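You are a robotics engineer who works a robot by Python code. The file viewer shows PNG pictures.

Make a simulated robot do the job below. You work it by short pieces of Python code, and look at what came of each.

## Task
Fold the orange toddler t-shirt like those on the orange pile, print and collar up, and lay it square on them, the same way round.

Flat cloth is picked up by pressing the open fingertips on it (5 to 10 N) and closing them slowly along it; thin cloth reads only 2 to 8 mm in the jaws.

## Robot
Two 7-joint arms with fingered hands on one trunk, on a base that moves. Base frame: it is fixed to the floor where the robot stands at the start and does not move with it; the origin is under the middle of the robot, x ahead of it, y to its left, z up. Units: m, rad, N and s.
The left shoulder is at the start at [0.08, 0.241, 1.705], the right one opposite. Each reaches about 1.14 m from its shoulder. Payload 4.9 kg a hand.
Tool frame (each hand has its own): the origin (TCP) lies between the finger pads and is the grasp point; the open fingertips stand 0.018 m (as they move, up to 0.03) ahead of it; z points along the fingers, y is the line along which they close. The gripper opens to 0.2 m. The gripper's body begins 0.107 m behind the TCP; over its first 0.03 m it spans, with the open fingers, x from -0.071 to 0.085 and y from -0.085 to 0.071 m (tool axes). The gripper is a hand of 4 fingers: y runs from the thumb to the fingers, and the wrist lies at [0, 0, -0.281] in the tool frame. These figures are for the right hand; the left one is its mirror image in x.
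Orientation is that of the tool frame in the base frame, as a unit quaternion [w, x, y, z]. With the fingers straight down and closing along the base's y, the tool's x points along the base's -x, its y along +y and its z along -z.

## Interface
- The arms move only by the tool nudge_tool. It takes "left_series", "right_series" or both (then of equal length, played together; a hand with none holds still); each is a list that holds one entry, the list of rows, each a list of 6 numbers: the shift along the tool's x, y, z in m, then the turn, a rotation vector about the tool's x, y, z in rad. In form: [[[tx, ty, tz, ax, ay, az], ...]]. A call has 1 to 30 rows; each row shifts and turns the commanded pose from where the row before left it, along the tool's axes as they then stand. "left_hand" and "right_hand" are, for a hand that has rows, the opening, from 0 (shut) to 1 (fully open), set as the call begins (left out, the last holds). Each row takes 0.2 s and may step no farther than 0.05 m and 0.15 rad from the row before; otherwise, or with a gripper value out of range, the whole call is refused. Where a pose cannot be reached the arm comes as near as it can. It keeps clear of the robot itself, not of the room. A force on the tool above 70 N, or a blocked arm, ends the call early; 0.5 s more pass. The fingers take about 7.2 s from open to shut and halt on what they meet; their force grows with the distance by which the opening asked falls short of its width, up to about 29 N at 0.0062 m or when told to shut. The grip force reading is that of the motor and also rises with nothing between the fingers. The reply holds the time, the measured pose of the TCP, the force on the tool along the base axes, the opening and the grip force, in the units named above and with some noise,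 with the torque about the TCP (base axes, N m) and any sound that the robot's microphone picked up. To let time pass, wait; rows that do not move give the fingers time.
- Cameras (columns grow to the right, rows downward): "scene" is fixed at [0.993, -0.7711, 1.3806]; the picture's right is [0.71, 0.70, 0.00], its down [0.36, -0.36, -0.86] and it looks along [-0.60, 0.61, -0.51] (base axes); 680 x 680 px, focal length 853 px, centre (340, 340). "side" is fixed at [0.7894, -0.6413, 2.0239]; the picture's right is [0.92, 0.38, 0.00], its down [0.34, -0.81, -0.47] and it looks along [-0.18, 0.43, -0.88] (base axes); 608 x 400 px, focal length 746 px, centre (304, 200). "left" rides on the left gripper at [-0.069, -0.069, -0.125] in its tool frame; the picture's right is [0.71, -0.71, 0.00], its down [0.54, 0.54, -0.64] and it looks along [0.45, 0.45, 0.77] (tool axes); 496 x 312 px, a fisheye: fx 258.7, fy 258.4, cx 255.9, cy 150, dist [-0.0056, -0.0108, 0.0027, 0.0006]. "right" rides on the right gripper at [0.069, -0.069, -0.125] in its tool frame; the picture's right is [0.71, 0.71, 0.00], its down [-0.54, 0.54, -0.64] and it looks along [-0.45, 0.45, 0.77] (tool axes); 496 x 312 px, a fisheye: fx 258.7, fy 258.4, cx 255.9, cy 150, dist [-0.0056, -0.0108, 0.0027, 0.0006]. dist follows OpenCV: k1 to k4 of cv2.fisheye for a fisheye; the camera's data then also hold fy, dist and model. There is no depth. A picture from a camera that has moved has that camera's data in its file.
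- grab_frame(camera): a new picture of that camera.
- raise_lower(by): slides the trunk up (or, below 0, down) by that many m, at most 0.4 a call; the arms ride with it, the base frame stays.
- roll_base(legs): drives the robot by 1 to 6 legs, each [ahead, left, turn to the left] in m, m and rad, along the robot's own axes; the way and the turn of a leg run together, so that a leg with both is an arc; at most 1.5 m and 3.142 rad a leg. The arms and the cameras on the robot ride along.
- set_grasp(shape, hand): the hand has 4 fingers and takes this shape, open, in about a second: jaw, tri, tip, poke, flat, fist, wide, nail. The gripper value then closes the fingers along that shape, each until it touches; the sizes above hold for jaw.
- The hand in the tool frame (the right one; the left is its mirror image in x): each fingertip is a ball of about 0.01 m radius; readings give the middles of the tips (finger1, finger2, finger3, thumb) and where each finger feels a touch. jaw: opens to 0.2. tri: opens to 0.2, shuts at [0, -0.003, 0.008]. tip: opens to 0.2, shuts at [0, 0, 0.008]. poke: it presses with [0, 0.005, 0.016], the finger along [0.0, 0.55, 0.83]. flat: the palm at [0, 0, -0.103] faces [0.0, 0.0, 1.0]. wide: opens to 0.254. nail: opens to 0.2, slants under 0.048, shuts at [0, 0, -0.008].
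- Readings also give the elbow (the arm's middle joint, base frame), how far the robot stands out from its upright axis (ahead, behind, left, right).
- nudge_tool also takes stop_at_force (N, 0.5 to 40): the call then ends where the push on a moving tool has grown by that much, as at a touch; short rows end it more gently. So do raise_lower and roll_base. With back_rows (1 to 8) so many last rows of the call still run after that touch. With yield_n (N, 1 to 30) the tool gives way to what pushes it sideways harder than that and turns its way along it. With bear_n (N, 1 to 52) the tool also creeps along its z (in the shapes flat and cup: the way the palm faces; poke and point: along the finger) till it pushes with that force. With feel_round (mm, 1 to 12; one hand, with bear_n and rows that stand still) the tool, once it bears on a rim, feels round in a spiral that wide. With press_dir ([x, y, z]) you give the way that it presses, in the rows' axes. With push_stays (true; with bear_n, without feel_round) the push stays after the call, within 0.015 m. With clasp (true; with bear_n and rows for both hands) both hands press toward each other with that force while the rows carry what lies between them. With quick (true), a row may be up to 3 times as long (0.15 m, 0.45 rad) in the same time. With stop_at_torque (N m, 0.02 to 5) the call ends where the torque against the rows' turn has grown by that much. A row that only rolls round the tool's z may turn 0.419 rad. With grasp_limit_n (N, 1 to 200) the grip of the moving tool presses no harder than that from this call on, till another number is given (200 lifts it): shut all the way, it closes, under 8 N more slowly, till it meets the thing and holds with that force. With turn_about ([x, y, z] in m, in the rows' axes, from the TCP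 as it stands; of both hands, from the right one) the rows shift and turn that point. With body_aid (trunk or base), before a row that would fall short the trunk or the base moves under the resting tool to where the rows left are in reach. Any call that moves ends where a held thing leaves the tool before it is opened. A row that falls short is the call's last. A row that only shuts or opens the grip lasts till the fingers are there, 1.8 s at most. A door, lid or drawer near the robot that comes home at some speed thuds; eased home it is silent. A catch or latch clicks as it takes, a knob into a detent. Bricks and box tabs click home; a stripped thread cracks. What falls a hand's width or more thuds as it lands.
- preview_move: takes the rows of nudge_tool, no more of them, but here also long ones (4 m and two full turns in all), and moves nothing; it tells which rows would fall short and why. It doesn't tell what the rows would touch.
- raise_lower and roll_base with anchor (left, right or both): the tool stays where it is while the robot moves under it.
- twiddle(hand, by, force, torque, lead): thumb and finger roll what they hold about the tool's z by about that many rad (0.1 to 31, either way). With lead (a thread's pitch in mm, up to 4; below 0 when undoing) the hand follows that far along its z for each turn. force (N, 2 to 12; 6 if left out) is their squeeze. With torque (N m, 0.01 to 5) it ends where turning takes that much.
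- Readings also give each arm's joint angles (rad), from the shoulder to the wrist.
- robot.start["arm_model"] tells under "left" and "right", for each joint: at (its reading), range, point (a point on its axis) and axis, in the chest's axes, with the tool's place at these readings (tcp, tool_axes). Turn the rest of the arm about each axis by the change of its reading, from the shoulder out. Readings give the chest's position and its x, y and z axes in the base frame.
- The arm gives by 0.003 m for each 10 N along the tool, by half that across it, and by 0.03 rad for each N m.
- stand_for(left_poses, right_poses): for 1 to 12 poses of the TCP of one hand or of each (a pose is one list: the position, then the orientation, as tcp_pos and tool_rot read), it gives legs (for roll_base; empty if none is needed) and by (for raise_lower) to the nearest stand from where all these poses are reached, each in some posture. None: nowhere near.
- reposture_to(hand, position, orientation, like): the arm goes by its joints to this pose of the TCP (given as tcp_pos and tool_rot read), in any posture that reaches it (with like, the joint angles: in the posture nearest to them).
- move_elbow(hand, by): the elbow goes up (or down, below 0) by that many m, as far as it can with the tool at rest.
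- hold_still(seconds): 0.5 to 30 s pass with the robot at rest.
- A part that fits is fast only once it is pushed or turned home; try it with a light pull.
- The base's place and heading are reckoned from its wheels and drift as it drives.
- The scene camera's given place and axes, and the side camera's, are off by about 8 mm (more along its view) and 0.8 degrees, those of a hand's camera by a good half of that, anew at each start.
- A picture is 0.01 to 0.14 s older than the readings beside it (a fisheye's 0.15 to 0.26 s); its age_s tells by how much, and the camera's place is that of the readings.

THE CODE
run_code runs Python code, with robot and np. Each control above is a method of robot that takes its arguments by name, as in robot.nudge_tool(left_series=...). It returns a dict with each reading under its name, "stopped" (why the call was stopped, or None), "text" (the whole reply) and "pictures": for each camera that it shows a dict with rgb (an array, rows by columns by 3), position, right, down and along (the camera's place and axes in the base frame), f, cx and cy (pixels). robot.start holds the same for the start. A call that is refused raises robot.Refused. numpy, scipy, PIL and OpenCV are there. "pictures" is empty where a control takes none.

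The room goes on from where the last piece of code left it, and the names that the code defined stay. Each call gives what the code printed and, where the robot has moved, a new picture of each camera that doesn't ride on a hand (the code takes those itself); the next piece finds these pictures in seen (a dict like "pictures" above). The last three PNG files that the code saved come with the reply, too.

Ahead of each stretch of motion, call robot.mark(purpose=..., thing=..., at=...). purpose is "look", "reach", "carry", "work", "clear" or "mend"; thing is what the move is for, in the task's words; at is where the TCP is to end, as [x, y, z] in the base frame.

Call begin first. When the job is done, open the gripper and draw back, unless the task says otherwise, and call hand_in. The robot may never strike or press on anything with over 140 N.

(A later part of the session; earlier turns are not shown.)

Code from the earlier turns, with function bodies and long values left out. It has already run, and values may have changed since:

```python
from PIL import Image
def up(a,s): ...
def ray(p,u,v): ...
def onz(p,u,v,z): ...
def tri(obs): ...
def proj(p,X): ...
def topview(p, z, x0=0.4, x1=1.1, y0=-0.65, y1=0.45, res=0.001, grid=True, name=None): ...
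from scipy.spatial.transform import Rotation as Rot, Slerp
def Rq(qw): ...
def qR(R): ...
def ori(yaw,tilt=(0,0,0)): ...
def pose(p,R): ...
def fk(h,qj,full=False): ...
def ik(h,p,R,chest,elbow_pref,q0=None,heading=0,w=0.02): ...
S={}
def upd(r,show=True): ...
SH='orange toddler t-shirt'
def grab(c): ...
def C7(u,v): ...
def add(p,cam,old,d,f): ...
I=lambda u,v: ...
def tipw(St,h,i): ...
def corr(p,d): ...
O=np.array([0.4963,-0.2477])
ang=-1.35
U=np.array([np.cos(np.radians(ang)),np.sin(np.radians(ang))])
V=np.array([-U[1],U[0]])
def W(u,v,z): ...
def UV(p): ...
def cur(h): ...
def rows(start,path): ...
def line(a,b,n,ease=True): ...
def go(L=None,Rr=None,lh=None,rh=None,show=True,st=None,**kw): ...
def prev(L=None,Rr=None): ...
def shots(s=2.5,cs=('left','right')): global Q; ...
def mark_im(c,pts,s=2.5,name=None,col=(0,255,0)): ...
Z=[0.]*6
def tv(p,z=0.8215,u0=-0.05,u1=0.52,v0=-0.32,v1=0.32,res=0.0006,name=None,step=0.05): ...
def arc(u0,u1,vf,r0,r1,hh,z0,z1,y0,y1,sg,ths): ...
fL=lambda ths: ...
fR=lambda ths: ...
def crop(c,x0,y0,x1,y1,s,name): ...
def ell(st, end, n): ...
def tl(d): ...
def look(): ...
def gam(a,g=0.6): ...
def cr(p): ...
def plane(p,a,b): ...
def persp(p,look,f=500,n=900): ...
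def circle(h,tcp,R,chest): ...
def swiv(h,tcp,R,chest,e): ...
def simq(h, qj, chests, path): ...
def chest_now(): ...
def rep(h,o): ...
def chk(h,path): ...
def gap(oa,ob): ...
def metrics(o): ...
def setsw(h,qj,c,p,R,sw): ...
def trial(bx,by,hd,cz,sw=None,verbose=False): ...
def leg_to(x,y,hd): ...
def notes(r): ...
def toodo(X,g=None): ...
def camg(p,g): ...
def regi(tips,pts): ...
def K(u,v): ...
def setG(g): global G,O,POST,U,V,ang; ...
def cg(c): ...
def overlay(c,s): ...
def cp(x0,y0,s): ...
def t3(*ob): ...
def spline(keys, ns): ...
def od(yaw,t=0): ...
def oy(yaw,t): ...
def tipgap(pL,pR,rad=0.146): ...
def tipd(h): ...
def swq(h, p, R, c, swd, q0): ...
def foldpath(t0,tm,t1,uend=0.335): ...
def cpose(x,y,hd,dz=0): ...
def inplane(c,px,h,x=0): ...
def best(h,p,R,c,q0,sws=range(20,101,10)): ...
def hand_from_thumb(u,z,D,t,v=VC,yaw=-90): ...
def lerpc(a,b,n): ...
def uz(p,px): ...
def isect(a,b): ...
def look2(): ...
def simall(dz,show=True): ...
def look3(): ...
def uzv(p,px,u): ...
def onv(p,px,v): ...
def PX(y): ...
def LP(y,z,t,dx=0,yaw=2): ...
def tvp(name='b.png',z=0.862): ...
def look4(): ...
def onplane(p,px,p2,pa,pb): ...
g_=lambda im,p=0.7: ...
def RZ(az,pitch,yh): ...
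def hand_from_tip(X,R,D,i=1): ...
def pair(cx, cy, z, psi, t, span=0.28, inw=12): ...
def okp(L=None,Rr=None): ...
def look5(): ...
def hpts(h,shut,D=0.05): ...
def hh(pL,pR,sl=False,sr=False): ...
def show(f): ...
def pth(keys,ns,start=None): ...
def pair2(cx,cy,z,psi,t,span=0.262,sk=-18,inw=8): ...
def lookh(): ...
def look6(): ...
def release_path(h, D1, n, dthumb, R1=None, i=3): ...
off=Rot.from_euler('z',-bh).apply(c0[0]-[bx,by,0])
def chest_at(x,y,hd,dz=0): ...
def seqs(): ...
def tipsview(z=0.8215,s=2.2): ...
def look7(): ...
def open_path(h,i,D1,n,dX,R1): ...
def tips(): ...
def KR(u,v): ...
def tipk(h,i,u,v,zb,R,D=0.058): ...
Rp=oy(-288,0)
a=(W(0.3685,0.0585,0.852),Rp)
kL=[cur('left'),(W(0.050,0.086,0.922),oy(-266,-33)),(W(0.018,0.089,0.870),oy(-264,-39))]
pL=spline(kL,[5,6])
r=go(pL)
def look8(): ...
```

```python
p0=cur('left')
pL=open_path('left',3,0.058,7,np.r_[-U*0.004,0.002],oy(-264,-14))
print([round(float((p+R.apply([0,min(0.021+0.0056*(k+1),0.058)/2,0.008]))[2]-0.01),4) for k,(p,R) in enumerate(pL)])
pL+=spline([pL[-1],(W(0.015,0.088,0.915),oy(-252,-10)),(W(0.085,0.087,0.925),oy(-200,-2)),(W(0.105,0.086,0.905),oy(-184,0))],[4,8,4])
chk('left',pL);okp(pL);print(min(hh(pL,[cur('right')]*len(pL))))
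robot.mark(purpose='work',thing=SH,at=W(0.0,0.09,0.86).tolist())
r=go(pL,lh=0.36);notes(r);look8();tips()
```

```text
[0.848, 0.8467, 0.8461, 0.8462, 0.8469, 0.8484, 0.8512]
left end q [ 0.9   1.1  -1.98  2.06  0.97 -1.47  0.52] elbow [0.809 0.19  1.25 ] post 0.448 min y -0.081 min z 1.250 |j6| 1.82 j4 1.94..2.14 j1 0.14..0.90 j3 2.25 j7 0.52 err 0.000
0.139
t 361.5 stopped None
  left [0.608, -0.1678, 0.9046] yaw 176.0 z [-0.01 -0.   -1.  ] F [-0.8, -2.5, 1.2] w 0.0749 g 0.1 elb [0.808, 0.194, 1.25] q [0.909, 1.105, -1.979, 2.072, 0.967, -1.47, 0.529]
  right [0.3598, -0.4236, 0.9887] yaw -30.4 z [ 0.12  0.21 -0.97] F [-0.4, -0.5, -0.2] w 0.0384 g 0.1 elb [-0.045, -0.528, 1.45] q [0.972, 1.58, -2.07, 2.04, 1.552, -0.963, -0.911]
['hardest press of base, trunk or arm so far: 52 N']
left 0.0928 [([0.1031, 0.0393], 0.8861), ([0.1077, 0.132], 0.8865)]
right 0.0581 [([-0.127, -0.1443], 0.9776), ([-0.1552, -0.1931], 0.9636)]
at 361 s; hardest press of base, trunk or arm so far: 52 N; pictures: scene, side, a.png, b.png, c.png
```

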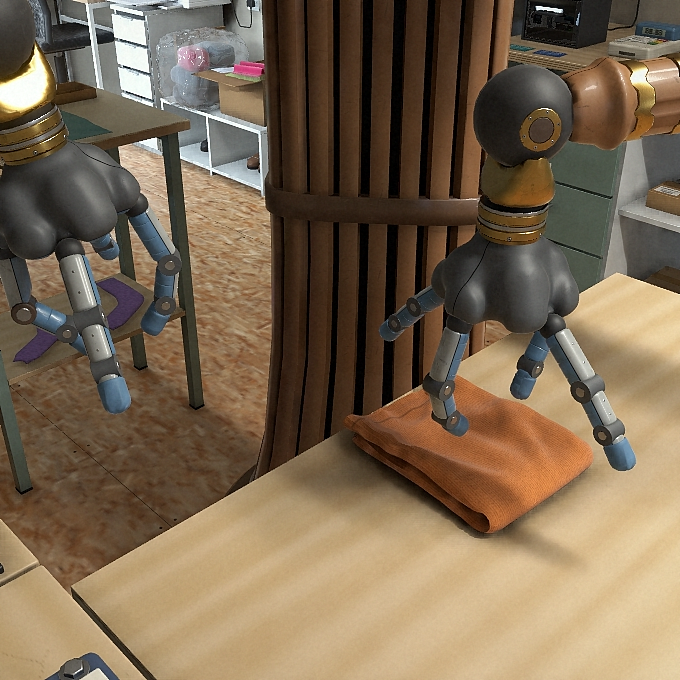

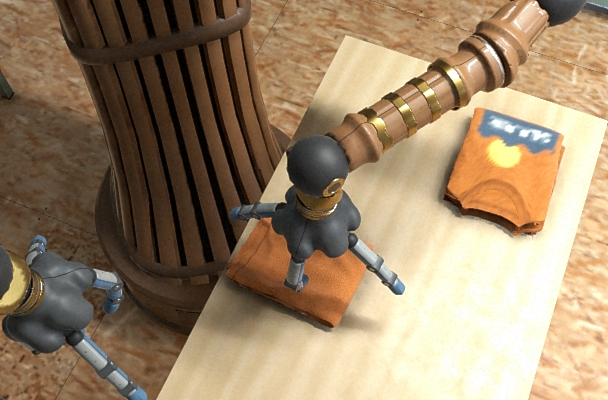

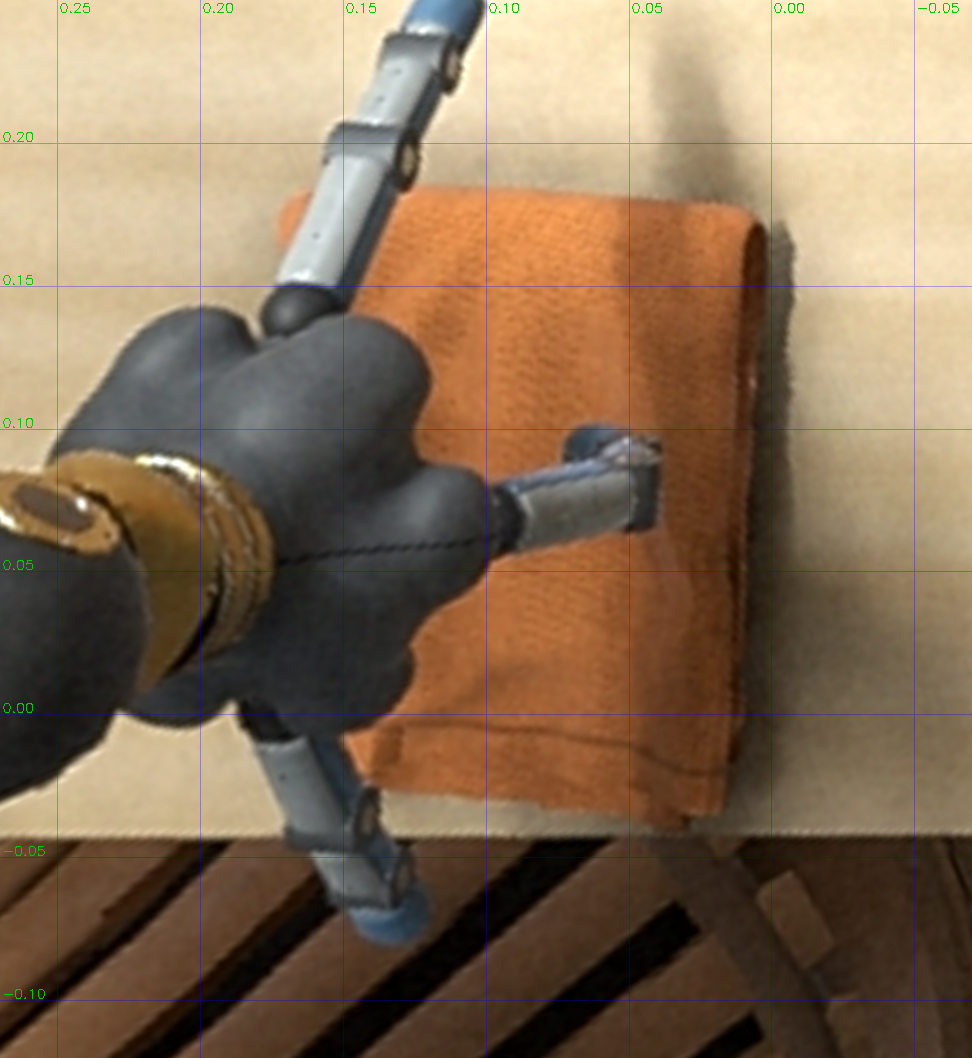

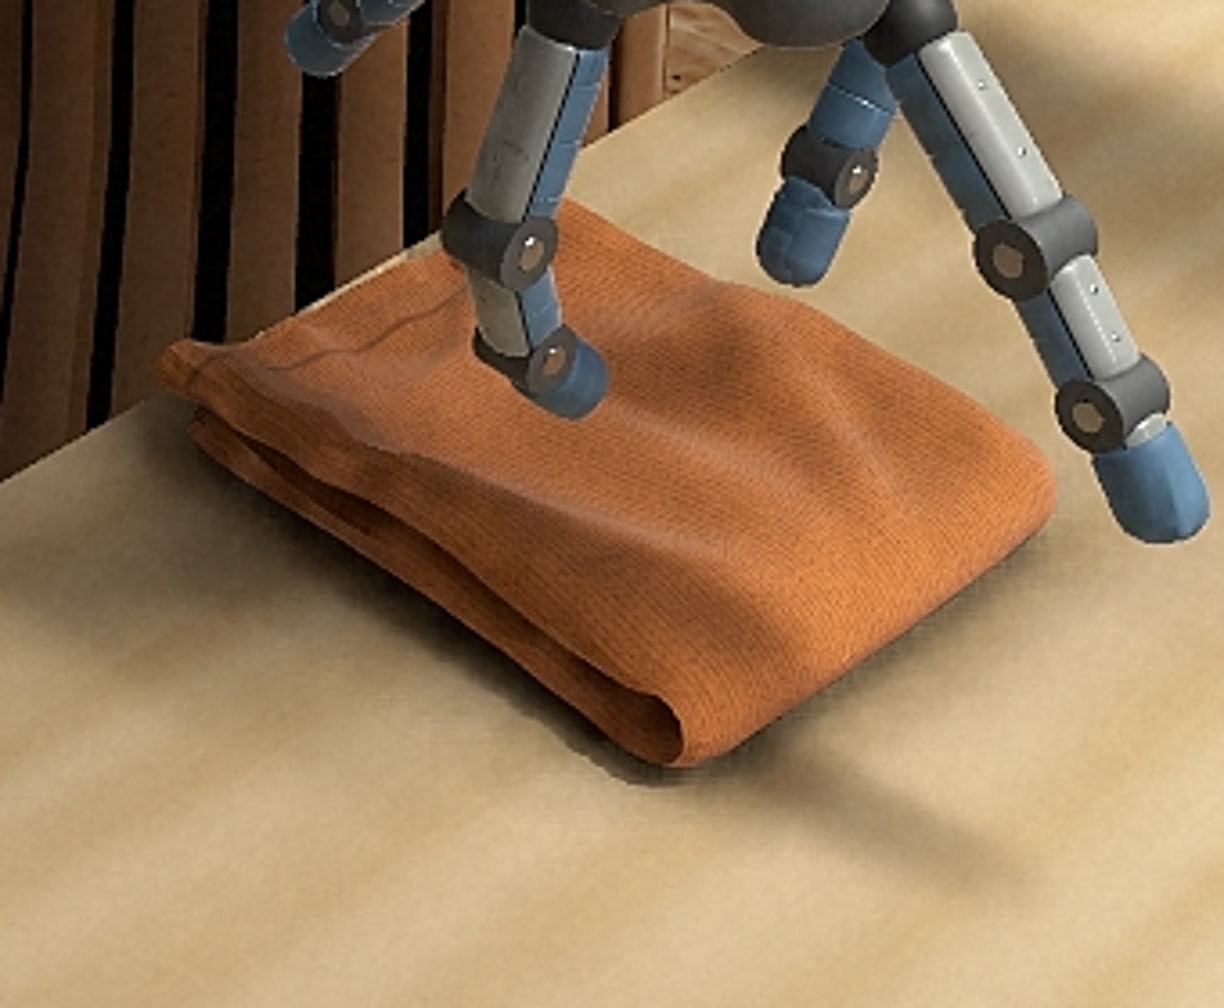

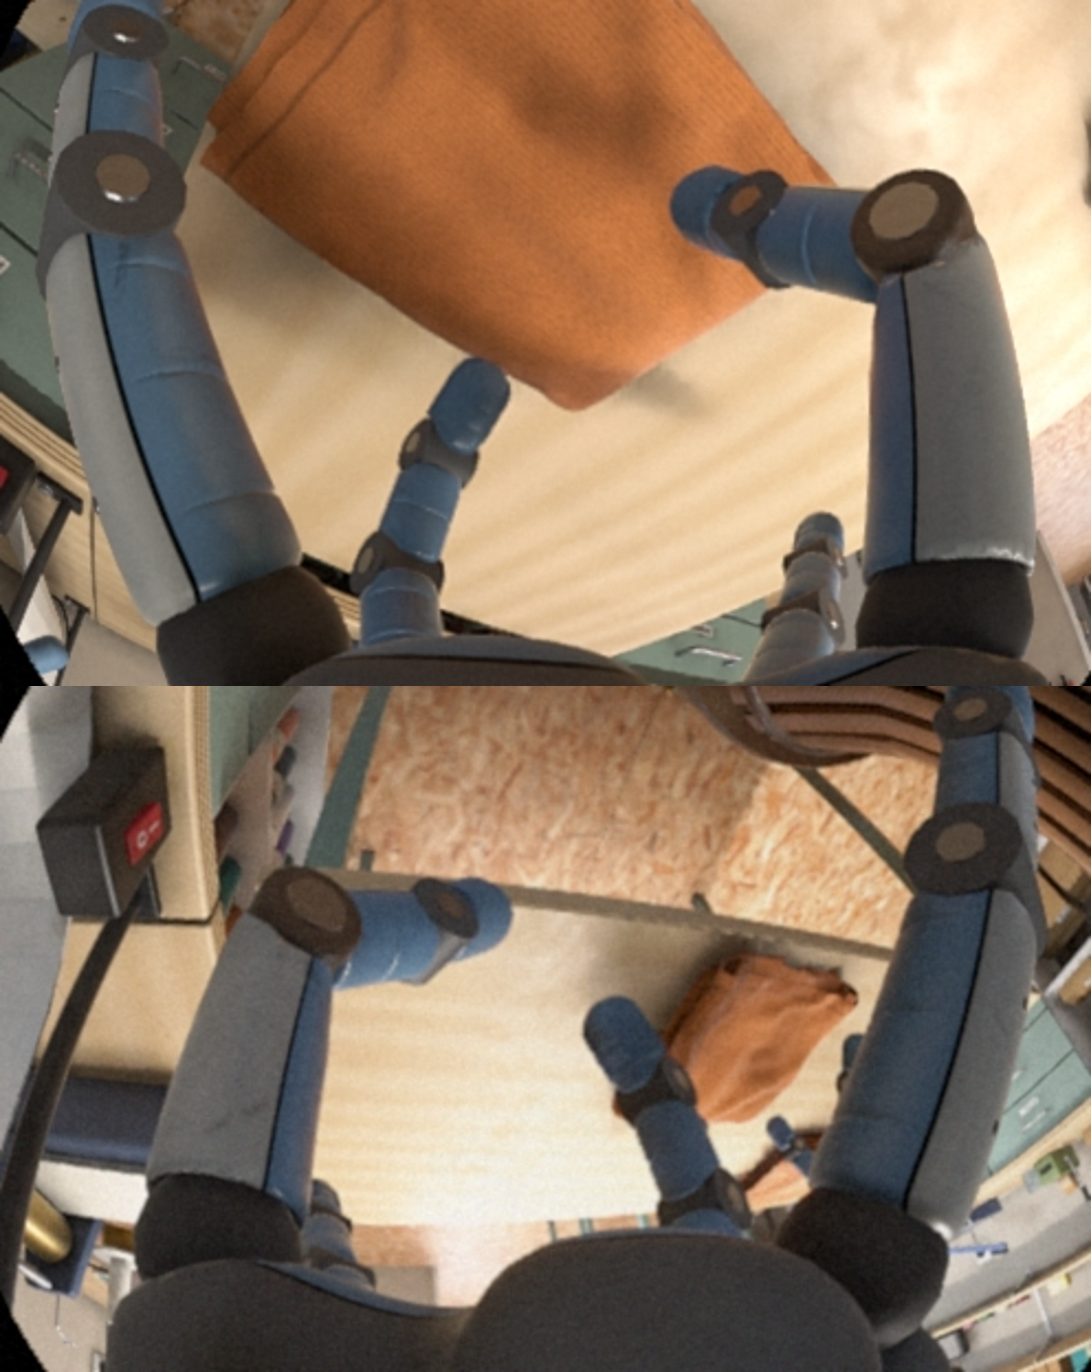

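```python
def RJ(psi,t,spl,roll):
    # psi: direction from the right to the left hand; t: tilt of the fingers toward the hem side; spl: splay toward the other hand; roll about the tool's z
    return oy(psi-180,t)*Rot.from_euler('y',spl,degrees=True)*Rot.from_euler('z',roll,degrees=True)
def pairJ(c,psi,t,span=0.124,spl=20,rl=45,rr=-45):
    e=np.array([np.cos(np.radians(psi+ang)),np.sin(np.radians(psi+ang)),0]);c=np.array(c)
    RL_,RR_=RJ(psi,t,-spl,rl),RJ(psi,t,spl,rr)
    return (c+e*span/2-RL_.apply([0,0,0.008]),RL_),(c-e*span/2-RR_.apply([0,0,0.008]),RR_)
print(ang)
for rl,rr in((45,-45),(-45,45),(135,-135),(-135,135)):
    a,b=pairJ([0.44,0.05,0.82],90,70,rl=rl,rr=rr)
    print(rl,rr,'camL',a[1].apply([-0.069,-0.069,-0.125]).round(3),'camR',b[1].apply([0.069,-0.069,-0.125]).round(3),a[1].apply([0,0,1]).round(2))
c0=chest_now()
def trystand(x,y,hd,dz,yc,t,rl,rr,show=True):
    c=chest_at(x,y,hd,dz);g=pairJ([0.44,yc,0.815],90,t,rl=rl,rr=rr);hov=pairJ([0.38,yc,0.96],90,40,span=0.3,rl=rl,rr=rr);upp=pairJ([0.52,yc,1.08],90,15,rl=rl,rr=rr);out=[]
    for k,h in enumerate(('left','right')):
        P1=line(cur(h),hov[k],16);o=simq(h,S[h+'_joint angles'],lerpc(c0,c,16),P1)
        o2=simq(h,o[-1][0],c,line(hov[k],g[k],10));o3=simq(h,o2[-1][0],c,line(g[k],upp[k],10))
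        if show: rep(h,o2);print('      up',o3[-1][0].round(2),o3[-1][1].round(2))
        out.append(o3[-1][0])
    return out
for st in [(-0.12,0.08,0,-0.05),(-0.15,0.08,0,-0.15),(-0.12,0.15,-15,-0.1),(-0.2,0.1,0,-0.1)]:
    print('--',st);trystand(*st,0.05,70,45,-45)
```

```text
-0.11711333952113145
45 -45 camL [-0.144  0.043 -0.052] camR [-0.144 -0.042 -0.052] [ 0.88 -0.34 -0.32]
-45 45 camL [-0.142 -0.049  0.052] camR [-0.142  0.049  0.052] [ 0.88 -0.34 -0.32]
135 -135 camL [-0.079  0.135  0.029] camR [-0.079 -0.134  0.029] [ 0.88 -0.34 -0.32]
-135 135 camL [-0.077  0.043  0.132] camR [-0.077 -0.043  0.132] [ 0.88 -0.34 -0.32]
-- (-0.12, 0.08, 0, -0.05)
left end q [ 1.32  0.65 -2.58  1.73 -1.12 -0.79  1.13] elbow [0.043 0.552 1.097] post 0.874 min y 0.552 min z 1.097 |j6| 0.98 j4 1.73..2.36 j1 1.23..1.32 j3 2.58 j7 1.13 err 0.000
      up [ 0.79  1.2  -1.64  2.04  1.08 -1.27  0.43] [0.28 0.59 1.31]
right end q [ 2.5   0.47 -2.93  1.76 -0.73 -0.08  0.18] elbow [-0.168 -0.266  1.06 ] post 0.464 min y -0.496 min z 1.060 |j6| 0.85 j4 1.76..2.36 j1 1.77..2.50 j3 2.93 j7 0.18 err 0.000
      up [ 0.89  0.75 -1.32  2.08  0.9  -1.66  0.06] [ 0.19 -0.38  1.16]
-- (-0.15, 0.08, 0, -0.15)
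left end q [ 1.27  0.74 -2.46  1.97 -0.85 -0.85  0.88] elbow [0.039 0.582 1.024] post 0.874 min y 0.582 min z 1.024 |j6| 1.09 j4 1.97..2.49 j1 1.21..1.27 j3 2.46 j7 0.88 err 0.000
      up [ 0.73  1.28 -1.44  2.01  1.24 -1.39  0.4 ] [0.28 0.58 1.25]
right end q [ 1.97  0.58 -2.62  2.   -0.63 -0.41  0.32] elbow [-0.133 -0.366  0.983] post 0.435 min y -0.535 min z 0.983 |j6| 1.01 j4 2.00..2.49 j1 1.57..1.97 j3 2.62 j7 0.32 err 0.000
      up [ 0.79  1.   -1.21  2.04  1.12 -1.67  0.19] [ 0.23 -0.4   1.15]
-- (-0.12, 0.15, -15, -0.1)
left end q [ 1.2   0.78 -2.62  1.91 -0.95 -1.22  1.17] elbow [0.209 0.587 1.083] post 0.874 min y 0.587 min z 1.083 |j6| 1.26 j4 1.91..2.54 j1 1.20..1.32 j3 2.62 j7 1.17 err 0.000
      up [ 0.98  1.22 -1.58  2.2   1.08 -1.39  0.62] [0.36 0.61 1.27]
right end q [ 1.83  0.52 -2.55  1.82 -0.27 -0.18 -0.08] elbow [-0.177 -0.279  1.02 ] post 0.475 min y -0.473 min z 1.020 |j6| 0.84 j4 1.82..2.32 j1 1.40..1.83 j3 2.55 j7 0.08 err 0.000
      up [ 0.65  1.05 -1.35  1.93  1.16 -1.5   0.05] [ 0.17 -0.39  1.21]
-- (-0.2, 0.1, 0, -0.1)
left end q [ 1.22  0.61 -2.33  1.75 -0.9  -0.7   0.9 ] elbow [-0.01   0.551  1.042] post 0.874 min y 0.551 min z 1.042 |j6| 1.01 j4 1.75..2.31 j1 1.13..1.22 j3 2.33 j7 0.90 err 0.000
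      up [ 0.65  1.27 -1.5   1.83  1.21 -1.29  0.32] [0.25 0.57 1.29]
right end q [ 1.98  0.47 -2.51  1.79 -0.49 -0.24  0.15] elbow [-0.165 -0.307  1.013] post 0.458 min y -0.505 min z 1.013 |j6| 0.88 j4 1.79..2.31 j1 1.53..1.98 j3 2.51 j7 0.15 err 0.000
      up [ 0.83  1.09 -1.37  1.88  1.17 -1.45  0.1 ] [ 0.18 -0.41  1.23]
at 361 s; hardest press of base, trunk or arm so far: 52 N; pictures: none, as the robot has not moved
```

```python
print('leg',onz(Q['scene'],197,405,0).round(2),'leg2',onz(Q['scene'],140,368,0).round(2),'leg3',onz(Q['scene'],23,490,0).round(2))
print('shelf',onz(Q['scene'],265,197,0).round(2),'drawers',onz(Q['scene'],530,315,0).round(2))
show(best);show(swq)
for st in [(-0.22,0.05,0,-0.1),(-0.28,0.05,0,-0.1),(-0.22,0.05,0,-0.2),(-0.22,0.03,-8,-0.15)]:
    print('--',st);trystand(*st,0.05,68,45,-45)
g=pairJ([0.44,0.05,0.815],90,68)
def pose7(p): q=p[1].as_quat();return [*map(float,p[0]),float(q[3]),*map(float,q[:3])]
print(robot.stand_for(left_poses=[pose7(g[0])],right_poses=[pose7(g[1])])['text'])
```

```text
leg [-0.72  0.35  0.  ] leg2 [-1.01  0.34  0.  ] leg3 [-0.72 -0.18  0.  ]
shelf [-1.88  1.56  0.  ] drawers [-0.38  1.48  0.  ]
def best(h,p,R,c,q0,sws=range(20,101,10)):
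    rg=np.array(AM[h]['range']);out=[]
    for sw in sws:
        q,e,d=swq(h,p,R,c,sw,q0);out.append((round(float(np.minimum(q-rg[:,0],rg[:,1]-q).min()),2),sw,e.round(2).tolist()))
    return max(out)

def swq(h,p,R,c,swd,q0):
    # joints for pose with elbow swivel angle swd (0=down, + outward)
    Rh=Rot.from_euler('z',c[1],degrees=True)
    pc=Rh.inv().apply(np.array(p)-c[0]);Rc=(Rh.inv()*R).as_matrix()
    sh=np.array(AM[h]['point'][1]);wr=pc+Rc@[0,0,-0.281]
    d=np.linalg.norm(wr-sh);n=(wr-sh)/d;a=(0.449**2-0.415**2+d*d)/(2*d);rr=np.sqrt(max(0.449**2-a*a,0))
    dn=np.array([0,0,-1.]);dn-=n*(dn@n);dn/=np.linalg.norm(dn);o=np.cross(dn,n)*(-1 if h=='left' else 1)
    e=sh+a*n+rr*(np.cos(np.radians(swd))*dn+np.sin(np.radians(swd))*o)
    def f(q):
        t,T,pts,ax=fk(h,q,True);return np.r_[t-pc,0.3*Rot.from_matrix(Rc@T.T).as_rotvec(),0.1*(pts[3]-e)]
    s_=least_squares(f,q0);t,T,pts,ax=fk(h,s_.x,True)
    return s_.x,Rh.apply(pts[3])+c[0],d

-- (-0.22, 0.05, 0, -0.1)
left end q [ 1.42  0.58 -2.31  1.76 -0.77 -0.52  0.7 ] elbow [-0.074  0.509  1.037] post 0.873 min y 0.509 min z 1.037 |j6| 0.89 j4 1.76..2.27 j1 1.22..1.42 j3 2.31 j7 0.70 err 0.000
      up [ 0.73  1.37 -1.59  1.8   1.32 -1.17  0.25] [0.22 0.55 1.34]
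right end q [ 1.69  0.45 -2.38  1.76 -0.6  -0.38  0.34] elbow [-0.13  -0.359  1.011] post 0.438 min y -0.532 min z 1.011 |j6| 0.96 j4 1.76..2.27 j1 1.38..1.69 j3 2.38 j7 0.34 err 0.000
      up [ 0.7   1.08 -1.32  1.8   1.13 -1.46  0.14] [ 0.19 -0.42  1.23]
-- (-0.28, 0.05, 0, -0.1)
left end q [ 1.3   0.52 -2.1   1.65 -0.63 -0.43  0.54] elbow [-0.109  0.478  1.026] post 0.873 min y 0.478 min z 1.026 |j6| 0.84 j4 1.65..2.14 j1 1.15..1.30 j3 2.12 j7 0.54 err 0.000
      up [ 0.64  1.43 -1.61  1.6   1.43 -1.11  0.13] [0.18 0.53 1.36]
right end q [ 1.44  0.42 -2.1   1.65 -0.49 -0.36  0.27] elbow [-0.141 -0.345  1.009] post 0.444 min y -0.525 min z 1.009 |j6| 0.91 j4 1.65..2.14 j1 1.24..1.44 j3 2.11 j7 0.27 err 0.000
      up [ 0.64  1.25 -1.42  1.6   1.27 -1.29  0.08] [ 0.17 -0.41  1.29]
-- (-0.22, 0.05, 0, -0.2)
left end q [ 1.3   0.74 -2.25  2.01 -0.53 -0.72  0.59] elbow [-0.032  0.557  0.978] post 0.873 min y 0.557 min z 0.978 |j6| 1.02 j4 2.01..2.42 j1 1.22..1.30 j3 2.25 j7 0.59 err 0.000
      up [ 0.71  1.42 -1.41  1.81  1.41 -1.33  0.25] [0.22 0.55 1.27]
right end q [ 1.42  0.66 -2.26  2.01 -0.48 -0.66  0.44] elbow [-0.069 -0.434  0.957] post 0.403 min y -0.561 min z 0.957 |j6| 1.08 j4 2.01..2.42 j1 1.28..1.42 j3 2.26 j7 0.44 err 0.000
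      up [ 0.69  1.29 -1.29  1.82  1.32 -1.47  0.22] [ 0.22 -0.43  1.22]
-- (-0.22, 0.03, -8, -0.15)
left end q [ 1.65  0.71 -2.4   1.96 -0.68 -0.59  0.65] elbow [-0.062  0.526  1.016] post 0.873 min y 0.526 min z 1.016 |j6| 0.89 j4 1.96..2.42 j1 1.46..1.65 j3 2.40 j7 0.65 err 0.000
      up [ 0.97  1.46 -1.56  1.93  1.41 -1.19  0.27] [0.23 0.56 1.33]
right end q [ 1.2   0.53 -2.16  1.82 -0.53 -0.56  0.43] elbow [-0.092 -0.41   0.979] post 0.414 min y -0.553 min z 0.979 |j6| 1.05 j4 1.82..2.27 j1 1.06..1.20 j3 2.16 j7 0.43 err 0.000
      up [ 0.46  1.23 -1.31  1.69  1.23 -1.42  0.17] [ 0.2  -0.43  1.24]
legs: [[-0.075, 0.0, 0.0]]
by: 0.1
at 361 s; hardest press of base, trunk or arm so far: 52 N; pictures: scene, side
```

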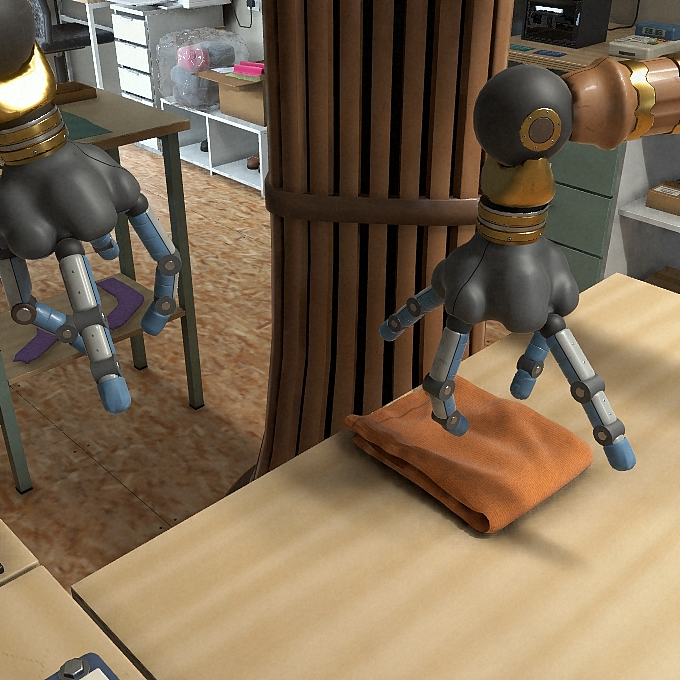

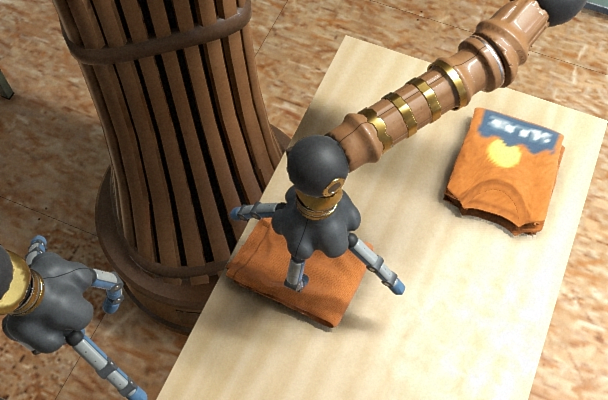

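```python
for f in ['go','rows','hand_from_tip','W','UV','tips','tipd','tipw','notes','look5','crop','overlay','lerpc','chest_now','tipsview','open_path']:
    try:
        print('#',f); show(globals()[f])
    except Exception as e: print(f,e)
print(ang,off,O,U,V)
look8()
```

```text
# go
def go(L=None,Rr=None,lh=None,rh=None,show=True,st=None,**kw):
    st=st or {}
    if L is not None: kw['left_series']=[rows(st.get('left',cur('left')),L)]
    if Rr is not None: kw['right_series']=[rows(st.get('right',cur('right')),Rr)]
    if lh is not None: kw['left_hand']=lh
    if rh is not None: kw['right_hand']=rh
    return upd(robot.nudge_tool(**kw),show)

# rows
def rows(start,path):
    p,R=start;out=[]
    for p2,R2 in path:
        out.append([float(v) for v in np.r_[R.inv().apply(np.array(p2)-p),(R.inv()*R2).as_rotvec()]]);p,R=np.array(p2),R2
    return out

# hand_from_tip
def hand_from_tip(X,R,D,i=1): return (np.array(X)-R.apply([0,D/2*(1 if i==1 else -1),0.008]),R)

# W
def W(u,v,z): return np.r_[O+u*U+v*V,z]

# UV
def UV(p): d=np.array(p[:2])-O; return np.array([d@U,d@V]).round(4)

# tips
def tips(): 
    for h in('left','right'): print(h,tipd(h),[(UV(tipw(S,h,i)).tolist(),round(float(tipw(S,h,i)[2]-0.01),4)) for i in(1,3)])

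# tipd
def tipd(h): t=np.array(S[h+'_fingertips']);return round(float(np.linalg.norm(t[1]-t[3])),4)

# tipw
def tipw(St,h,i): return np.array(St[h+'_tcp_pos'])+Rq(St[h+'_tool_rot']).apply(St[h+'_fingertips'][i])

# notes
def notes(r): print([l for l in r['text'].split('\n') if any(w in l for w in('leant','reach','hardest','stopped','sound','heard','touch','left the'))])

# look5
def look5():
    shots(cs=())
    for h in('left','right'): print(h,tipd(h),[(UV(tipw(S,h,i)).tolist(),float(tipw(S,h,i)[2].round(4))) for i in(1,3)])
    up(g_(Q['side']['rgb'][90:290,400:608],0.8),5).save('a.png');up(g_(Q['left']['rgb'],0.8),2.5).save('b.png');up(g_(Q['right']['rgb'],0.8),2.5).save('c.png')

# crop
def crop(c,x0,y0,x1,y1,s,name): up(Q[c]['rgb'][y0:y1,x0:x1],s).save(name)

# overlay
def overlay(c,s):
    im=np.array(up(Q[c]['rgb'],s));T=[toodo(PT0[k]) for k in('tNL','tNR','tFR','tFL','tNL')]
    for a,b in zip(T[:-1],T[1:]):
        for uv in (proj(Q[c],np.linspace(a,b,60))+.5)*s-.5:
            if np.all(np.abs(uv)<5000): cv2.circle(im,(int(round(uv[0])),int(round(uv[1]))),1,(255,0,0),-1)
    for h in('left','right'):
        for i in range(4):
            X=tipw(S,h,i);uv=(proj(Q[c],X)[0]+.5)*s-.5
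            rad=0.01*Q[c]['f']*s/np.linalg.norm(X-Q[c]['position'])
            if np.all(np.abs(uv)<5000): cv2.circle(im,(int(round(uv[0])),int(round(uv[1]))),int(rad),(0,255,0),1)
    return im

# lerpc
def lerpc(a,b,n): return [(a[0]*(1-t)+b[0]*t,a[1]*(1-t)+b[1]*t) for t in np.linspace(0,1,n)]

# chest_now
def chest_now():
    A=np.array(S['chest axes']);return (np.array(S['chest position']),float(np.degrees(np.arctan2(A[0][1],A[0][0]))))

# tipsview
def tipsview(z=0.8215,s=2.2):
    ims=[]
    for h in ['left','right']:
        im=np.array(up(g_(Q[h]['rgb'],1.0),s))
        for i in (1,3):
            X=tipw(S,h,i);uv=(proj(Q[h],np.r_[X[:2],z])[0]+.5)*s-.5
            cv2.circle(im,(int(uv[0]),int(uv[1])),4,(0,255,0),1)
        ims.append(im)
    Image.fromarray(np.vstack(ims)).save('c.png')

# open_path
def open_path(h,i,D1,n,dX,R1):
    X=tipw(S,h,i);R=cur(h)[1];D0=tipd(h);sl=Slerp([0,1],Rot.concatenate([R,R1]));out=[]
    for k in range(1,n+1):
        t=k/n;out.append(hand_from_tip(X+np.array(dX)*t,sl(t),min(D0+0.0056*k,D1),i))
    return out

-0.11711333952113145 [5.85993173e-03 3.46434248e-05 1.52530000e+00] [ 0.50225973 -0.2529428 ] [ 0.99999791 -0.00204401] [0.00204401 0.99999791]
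at 361 s; hardest press of base, trunk or arm so far: 52 N; pictures: a.png, b.png, c.png
```

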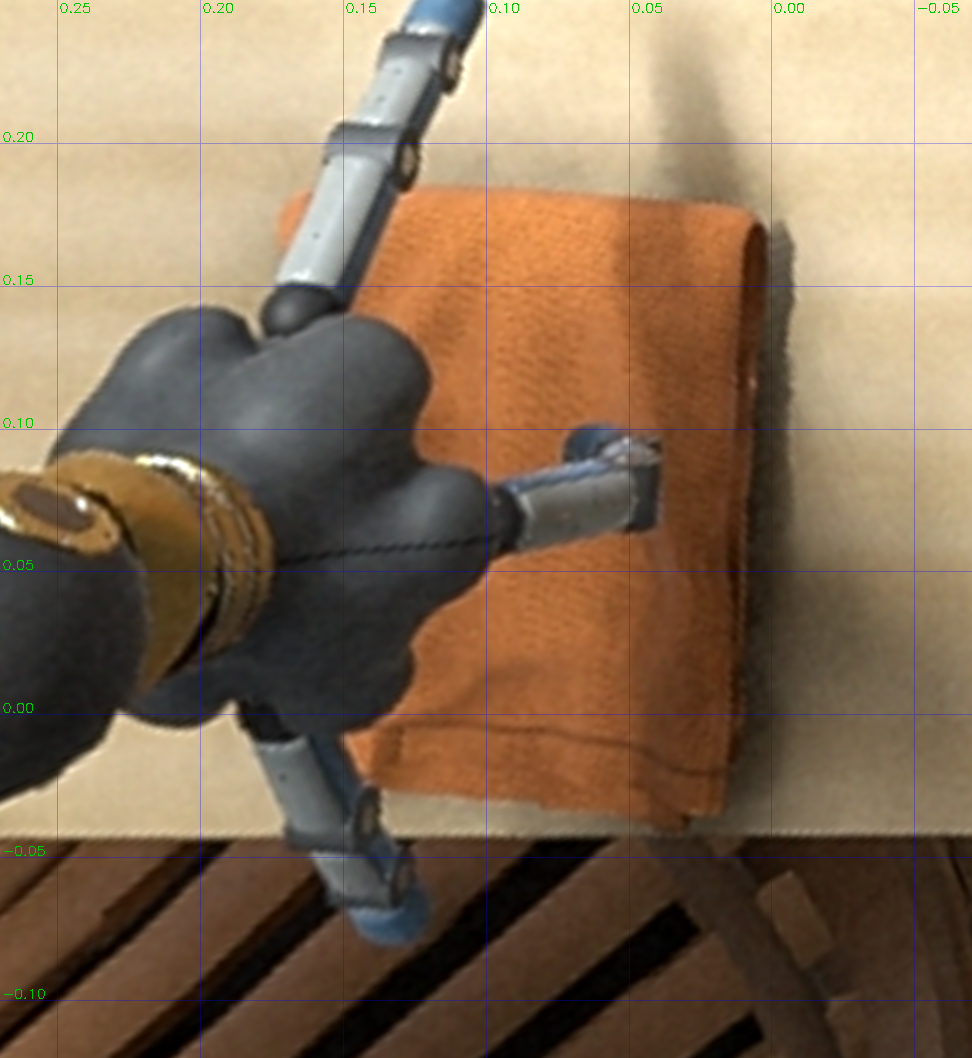

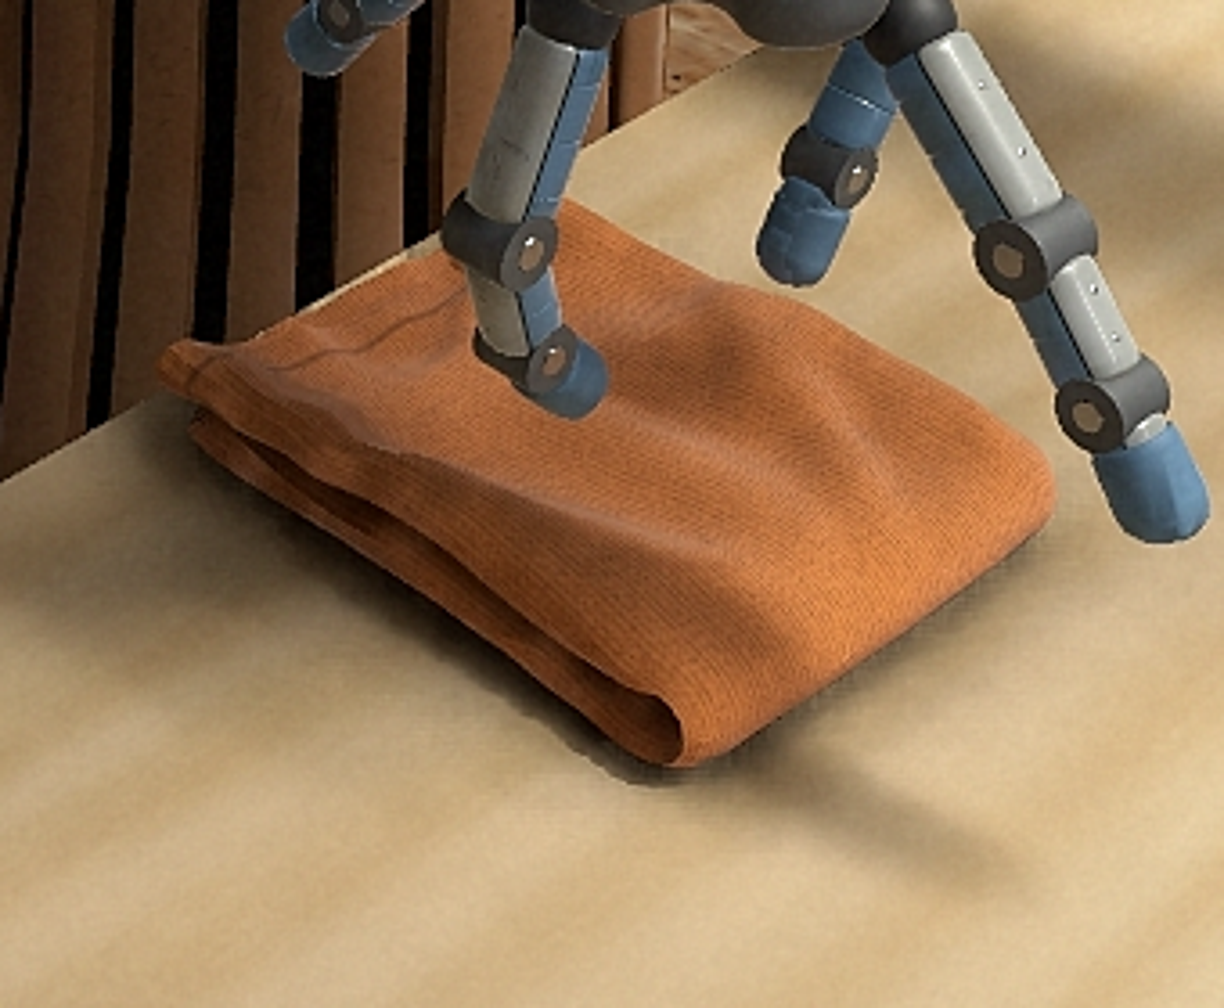

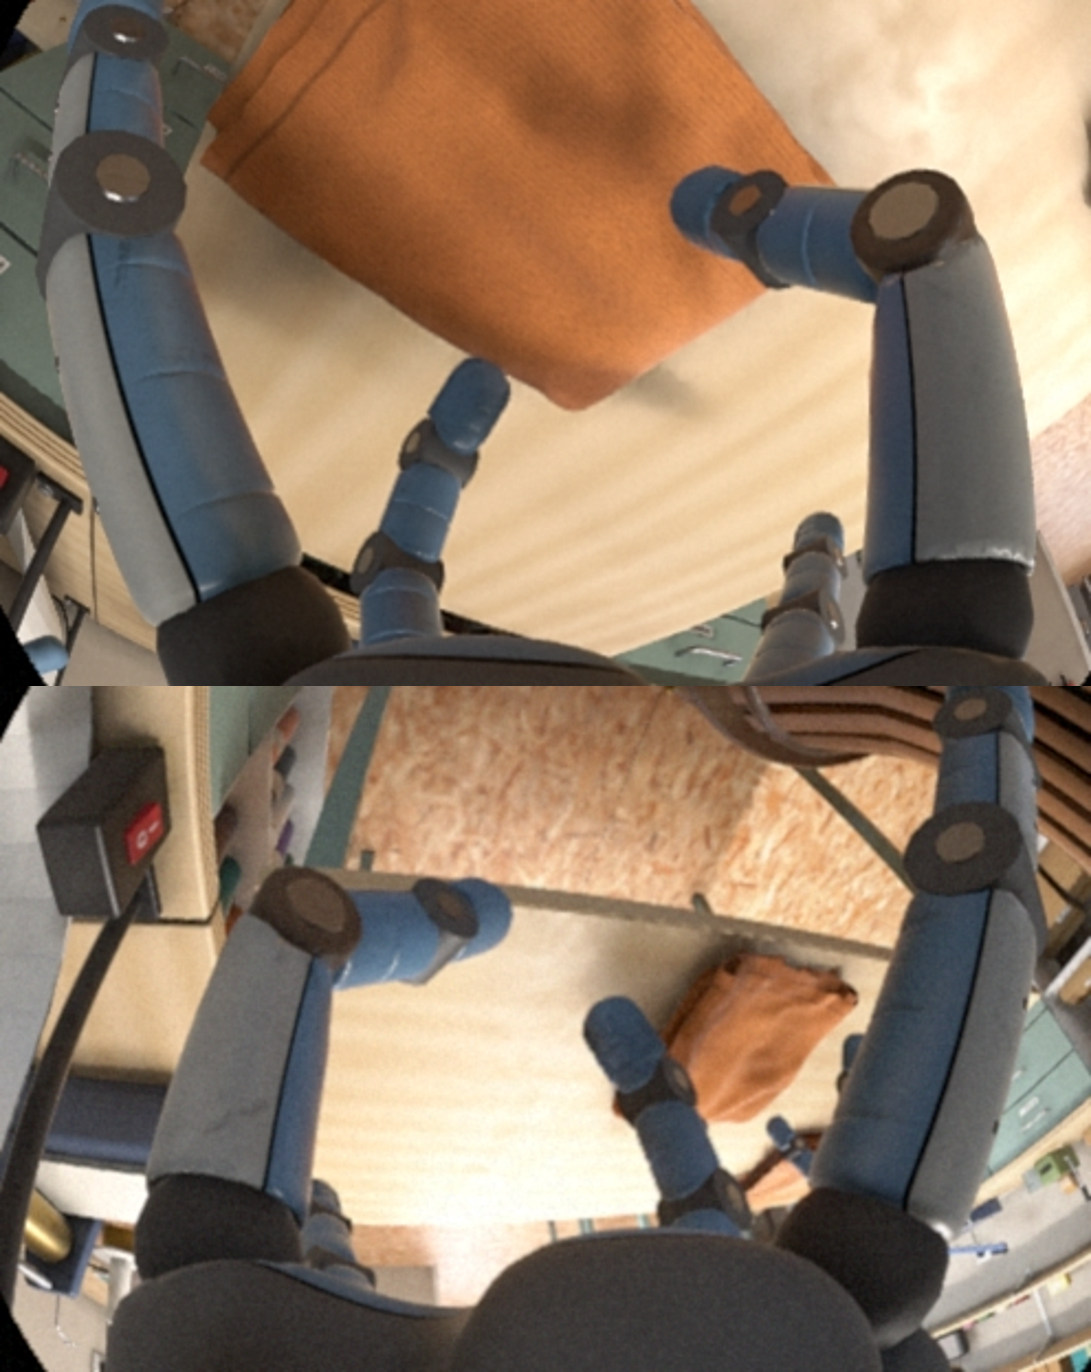

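```python
Rp=oy(-184,0);Rq_=oy(-180,0)
p0=(W(0.085,0.088,0.86),Rp);p1=(W(0.019,0.303,0.855),Rq_)
P=line(cur('left'),p0,4)+line(p0,p1,16)
o=chk('left',P)
print(np.array([x[0] for x in o])[::3].round(2))
prev(L=P)
print(S['robot x, y, heading'],chest_now())
for st in [(0.08,0.10,-38),(0.0,0.09,-28)]:
    c=chest_at(*st,dz=-0.06)
    o1=simq('left',S['left_joint angles'],lerpc(chest_now(),c,10),[cur('left')]*10)
    o2=simq('left',o1[-1][0],c,P);rep('left',o1);rep('left',o2)
```

```text
left end q [ 1.28  1.13 -2.54  2.41  0.55 -1.39  0.77] elbow [0.787 0.35  1.245] post 0.487 min y 0.184 min z 1.225 |j6| 1.47 j4 2.01..2.41 j1 0.88..1.28 j3 2.54 j7 0.77 err 0.000
[[ 0.9   1.1  -1.98  2.06  0.97 -1.47  0.52]
 [ 0.89  1.06 -2.03  2.02  0.91 -1.44  0.54]
 [ 0.92  1.05 -2.08  2.05  0.87 -1.43  0.57]
 [ 1.    1.05 -2.16  2.14  0.82 -1.43  0.61]
 [ 1.09  1.07 -2.27  2.24  0.75 -1.43  0.67]
 [ 1.18  1.1  -2.39  2.32  0.67 -1.41  0.72]
 [ 1.25  1.12 -2.49  2.39  0.59 -1.4   0.76]]
every row is in reach
left fingertips at the last pose, as now bent (base frame): [[0.375, 0.051, 0.868], [0.521, 0.004, 0.848], [0.667, 0.05, 0.869], [0.521, 0.096, 0.848]]
[0.1786, 0.128, -0.881] (array([0.182 , 0.1225, 1.4657]), -50.355825042855194)
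left end q [ 0.73  1.14 -1.88  1.84  1.08 -1.41  0.24] elbow [0.697 0.23  1.269] post 0.493 min y 0.191 min z 1.249 |j6| 1.47 j4 1.84..2.06 j1 0.73..0.90 j3 1.98 j7 0.52 err 0.000
left end q [ 1.2   1.17 -2.33  2.25  0.76 -1.32  0.41] elbow [0.654 0.421 1.266] post 0.487 min y 0.224 min z 1.244 |j6| 1.40 j4 1.81..2.25 j1 0.72..1.20 j3 2.33 j7 0.41 err 0.000
left end q [ 0.51  1.17 -1.79  1.56  1.17 -1.37 -0.02] elbow [0.594 0.236 1.283] post 0.493 min y 0.191 min z 1.249 |j6| 1.47 j4 1.56..2.06 j1 0.51..0.90 j3 1.98 j7 0.52 err 0.000
left end q [ 1.03  1.16 -2.15  2.05  0.92 -1.31  0.15] elbow [0.548 0.443 1.267] post 0.487 min y 0.232 min z 1.256 |j6| 1.36 j4 1.55..2.05 j1 0.50..1.03 j3 2.15 j7 0.15 err 0.000
at 361 s; hardest press of base, trunk or arm so far: 52 N; pictures: scene, side
```

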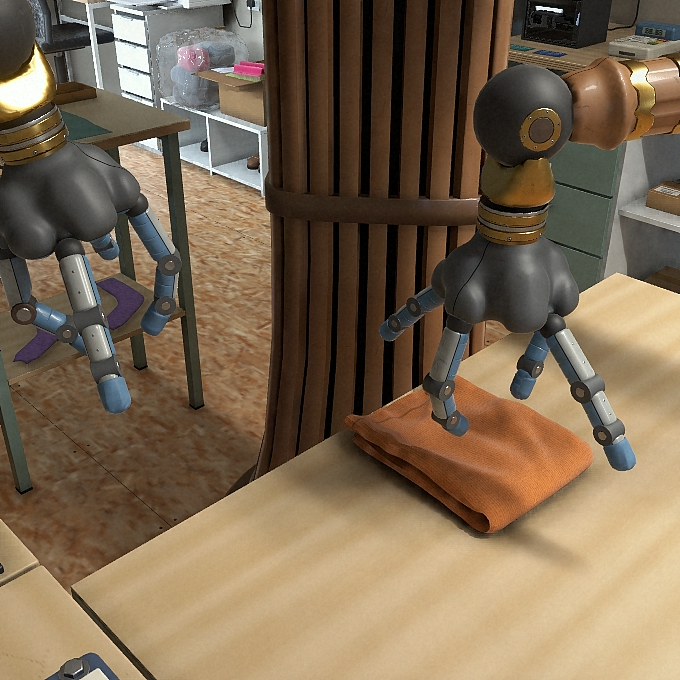

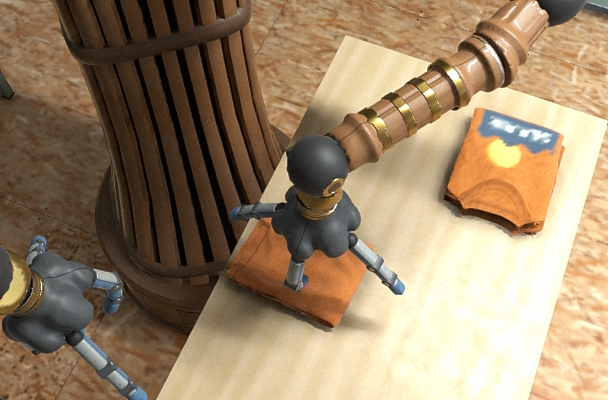

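```python
robot.mark(purpose='work',thing=SH,at=[float(x) for x in p1[0]])
go(L=line(cur('left'),(W(0.085,0.088,0.860),Rp),4))
r=go(L=[cur('left')]*6,bear_n=5);notes(r);tips()
shots(cs=());Q0={k:v for k,v in Q.items()}
look8()
```

```text
t 362.7 stopped None
  left [0.587, -0.1647, 0.8602] yaw 176.0 z [ 0.    0.01 -1.  ] F [-2.1, 0.8, -0.3] w 0.072 g 11.8 elb [0.793, 0.186, 1.225] q [0.888, 1.045, -2.044, 2.021, 0.887, -1.44, 0.55]
  right [0.3596, -0.4238, 0.9887] yaw -30.4 z [ 0.12  0.21 -0.97] F [-0.4, -0.5, -0.1] w 0.0384 g 0.0 elb [-0.044, -0.528, 1.45] q [0.972, 1.58, -2.07, 2.04, 1.552, -0.963, -0.911]
t 363.4 stopped stopped in row 1 (left hand): the held thing left the tool; the commanded pose is now the measured one
  left [0.5867, -0.1648, 0.8604] yaw 176.0 z [ 0.    0.01 -1.  ] F [-2.0, 0.2, -0.3] w 0.0701 g 0.1 elb [0.793, 0.186, 1.225] q [0.888, 1.045, -2.044, 2.023, 0.887, -1.44, 0.55]
  right [0.3596, -0.4237, 0.9886] yaw -30.4 z [ 0.12  0.21 -0.97] F [-0.2, -0.5, -0.1] w 0.0384 g 0.1 elb [-0.045, -0.528, 1.45] q [0.972, 1.58, -2.07, 2.04, 1.552, -0.963, -0.911]
['hardest press of base, trunk or arm so far: 52 N', 'stopped in row 1 (left hand): the held thing left the tool; the commanded pose is now the measured one']
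left 0.09 [([0.0817, 0.0434], 0.8423), ([0.0863, 0.1333], 0.8427)]
right 0.0581 [([-0.1272, -0.1444], 0.9775), ([-0.1554, -0.1932], 0.9635)]
at 363 s; hardest press of base, trunk or arm so far: 52 N; pictures: scene, side, a.png, b.png, c.png
```

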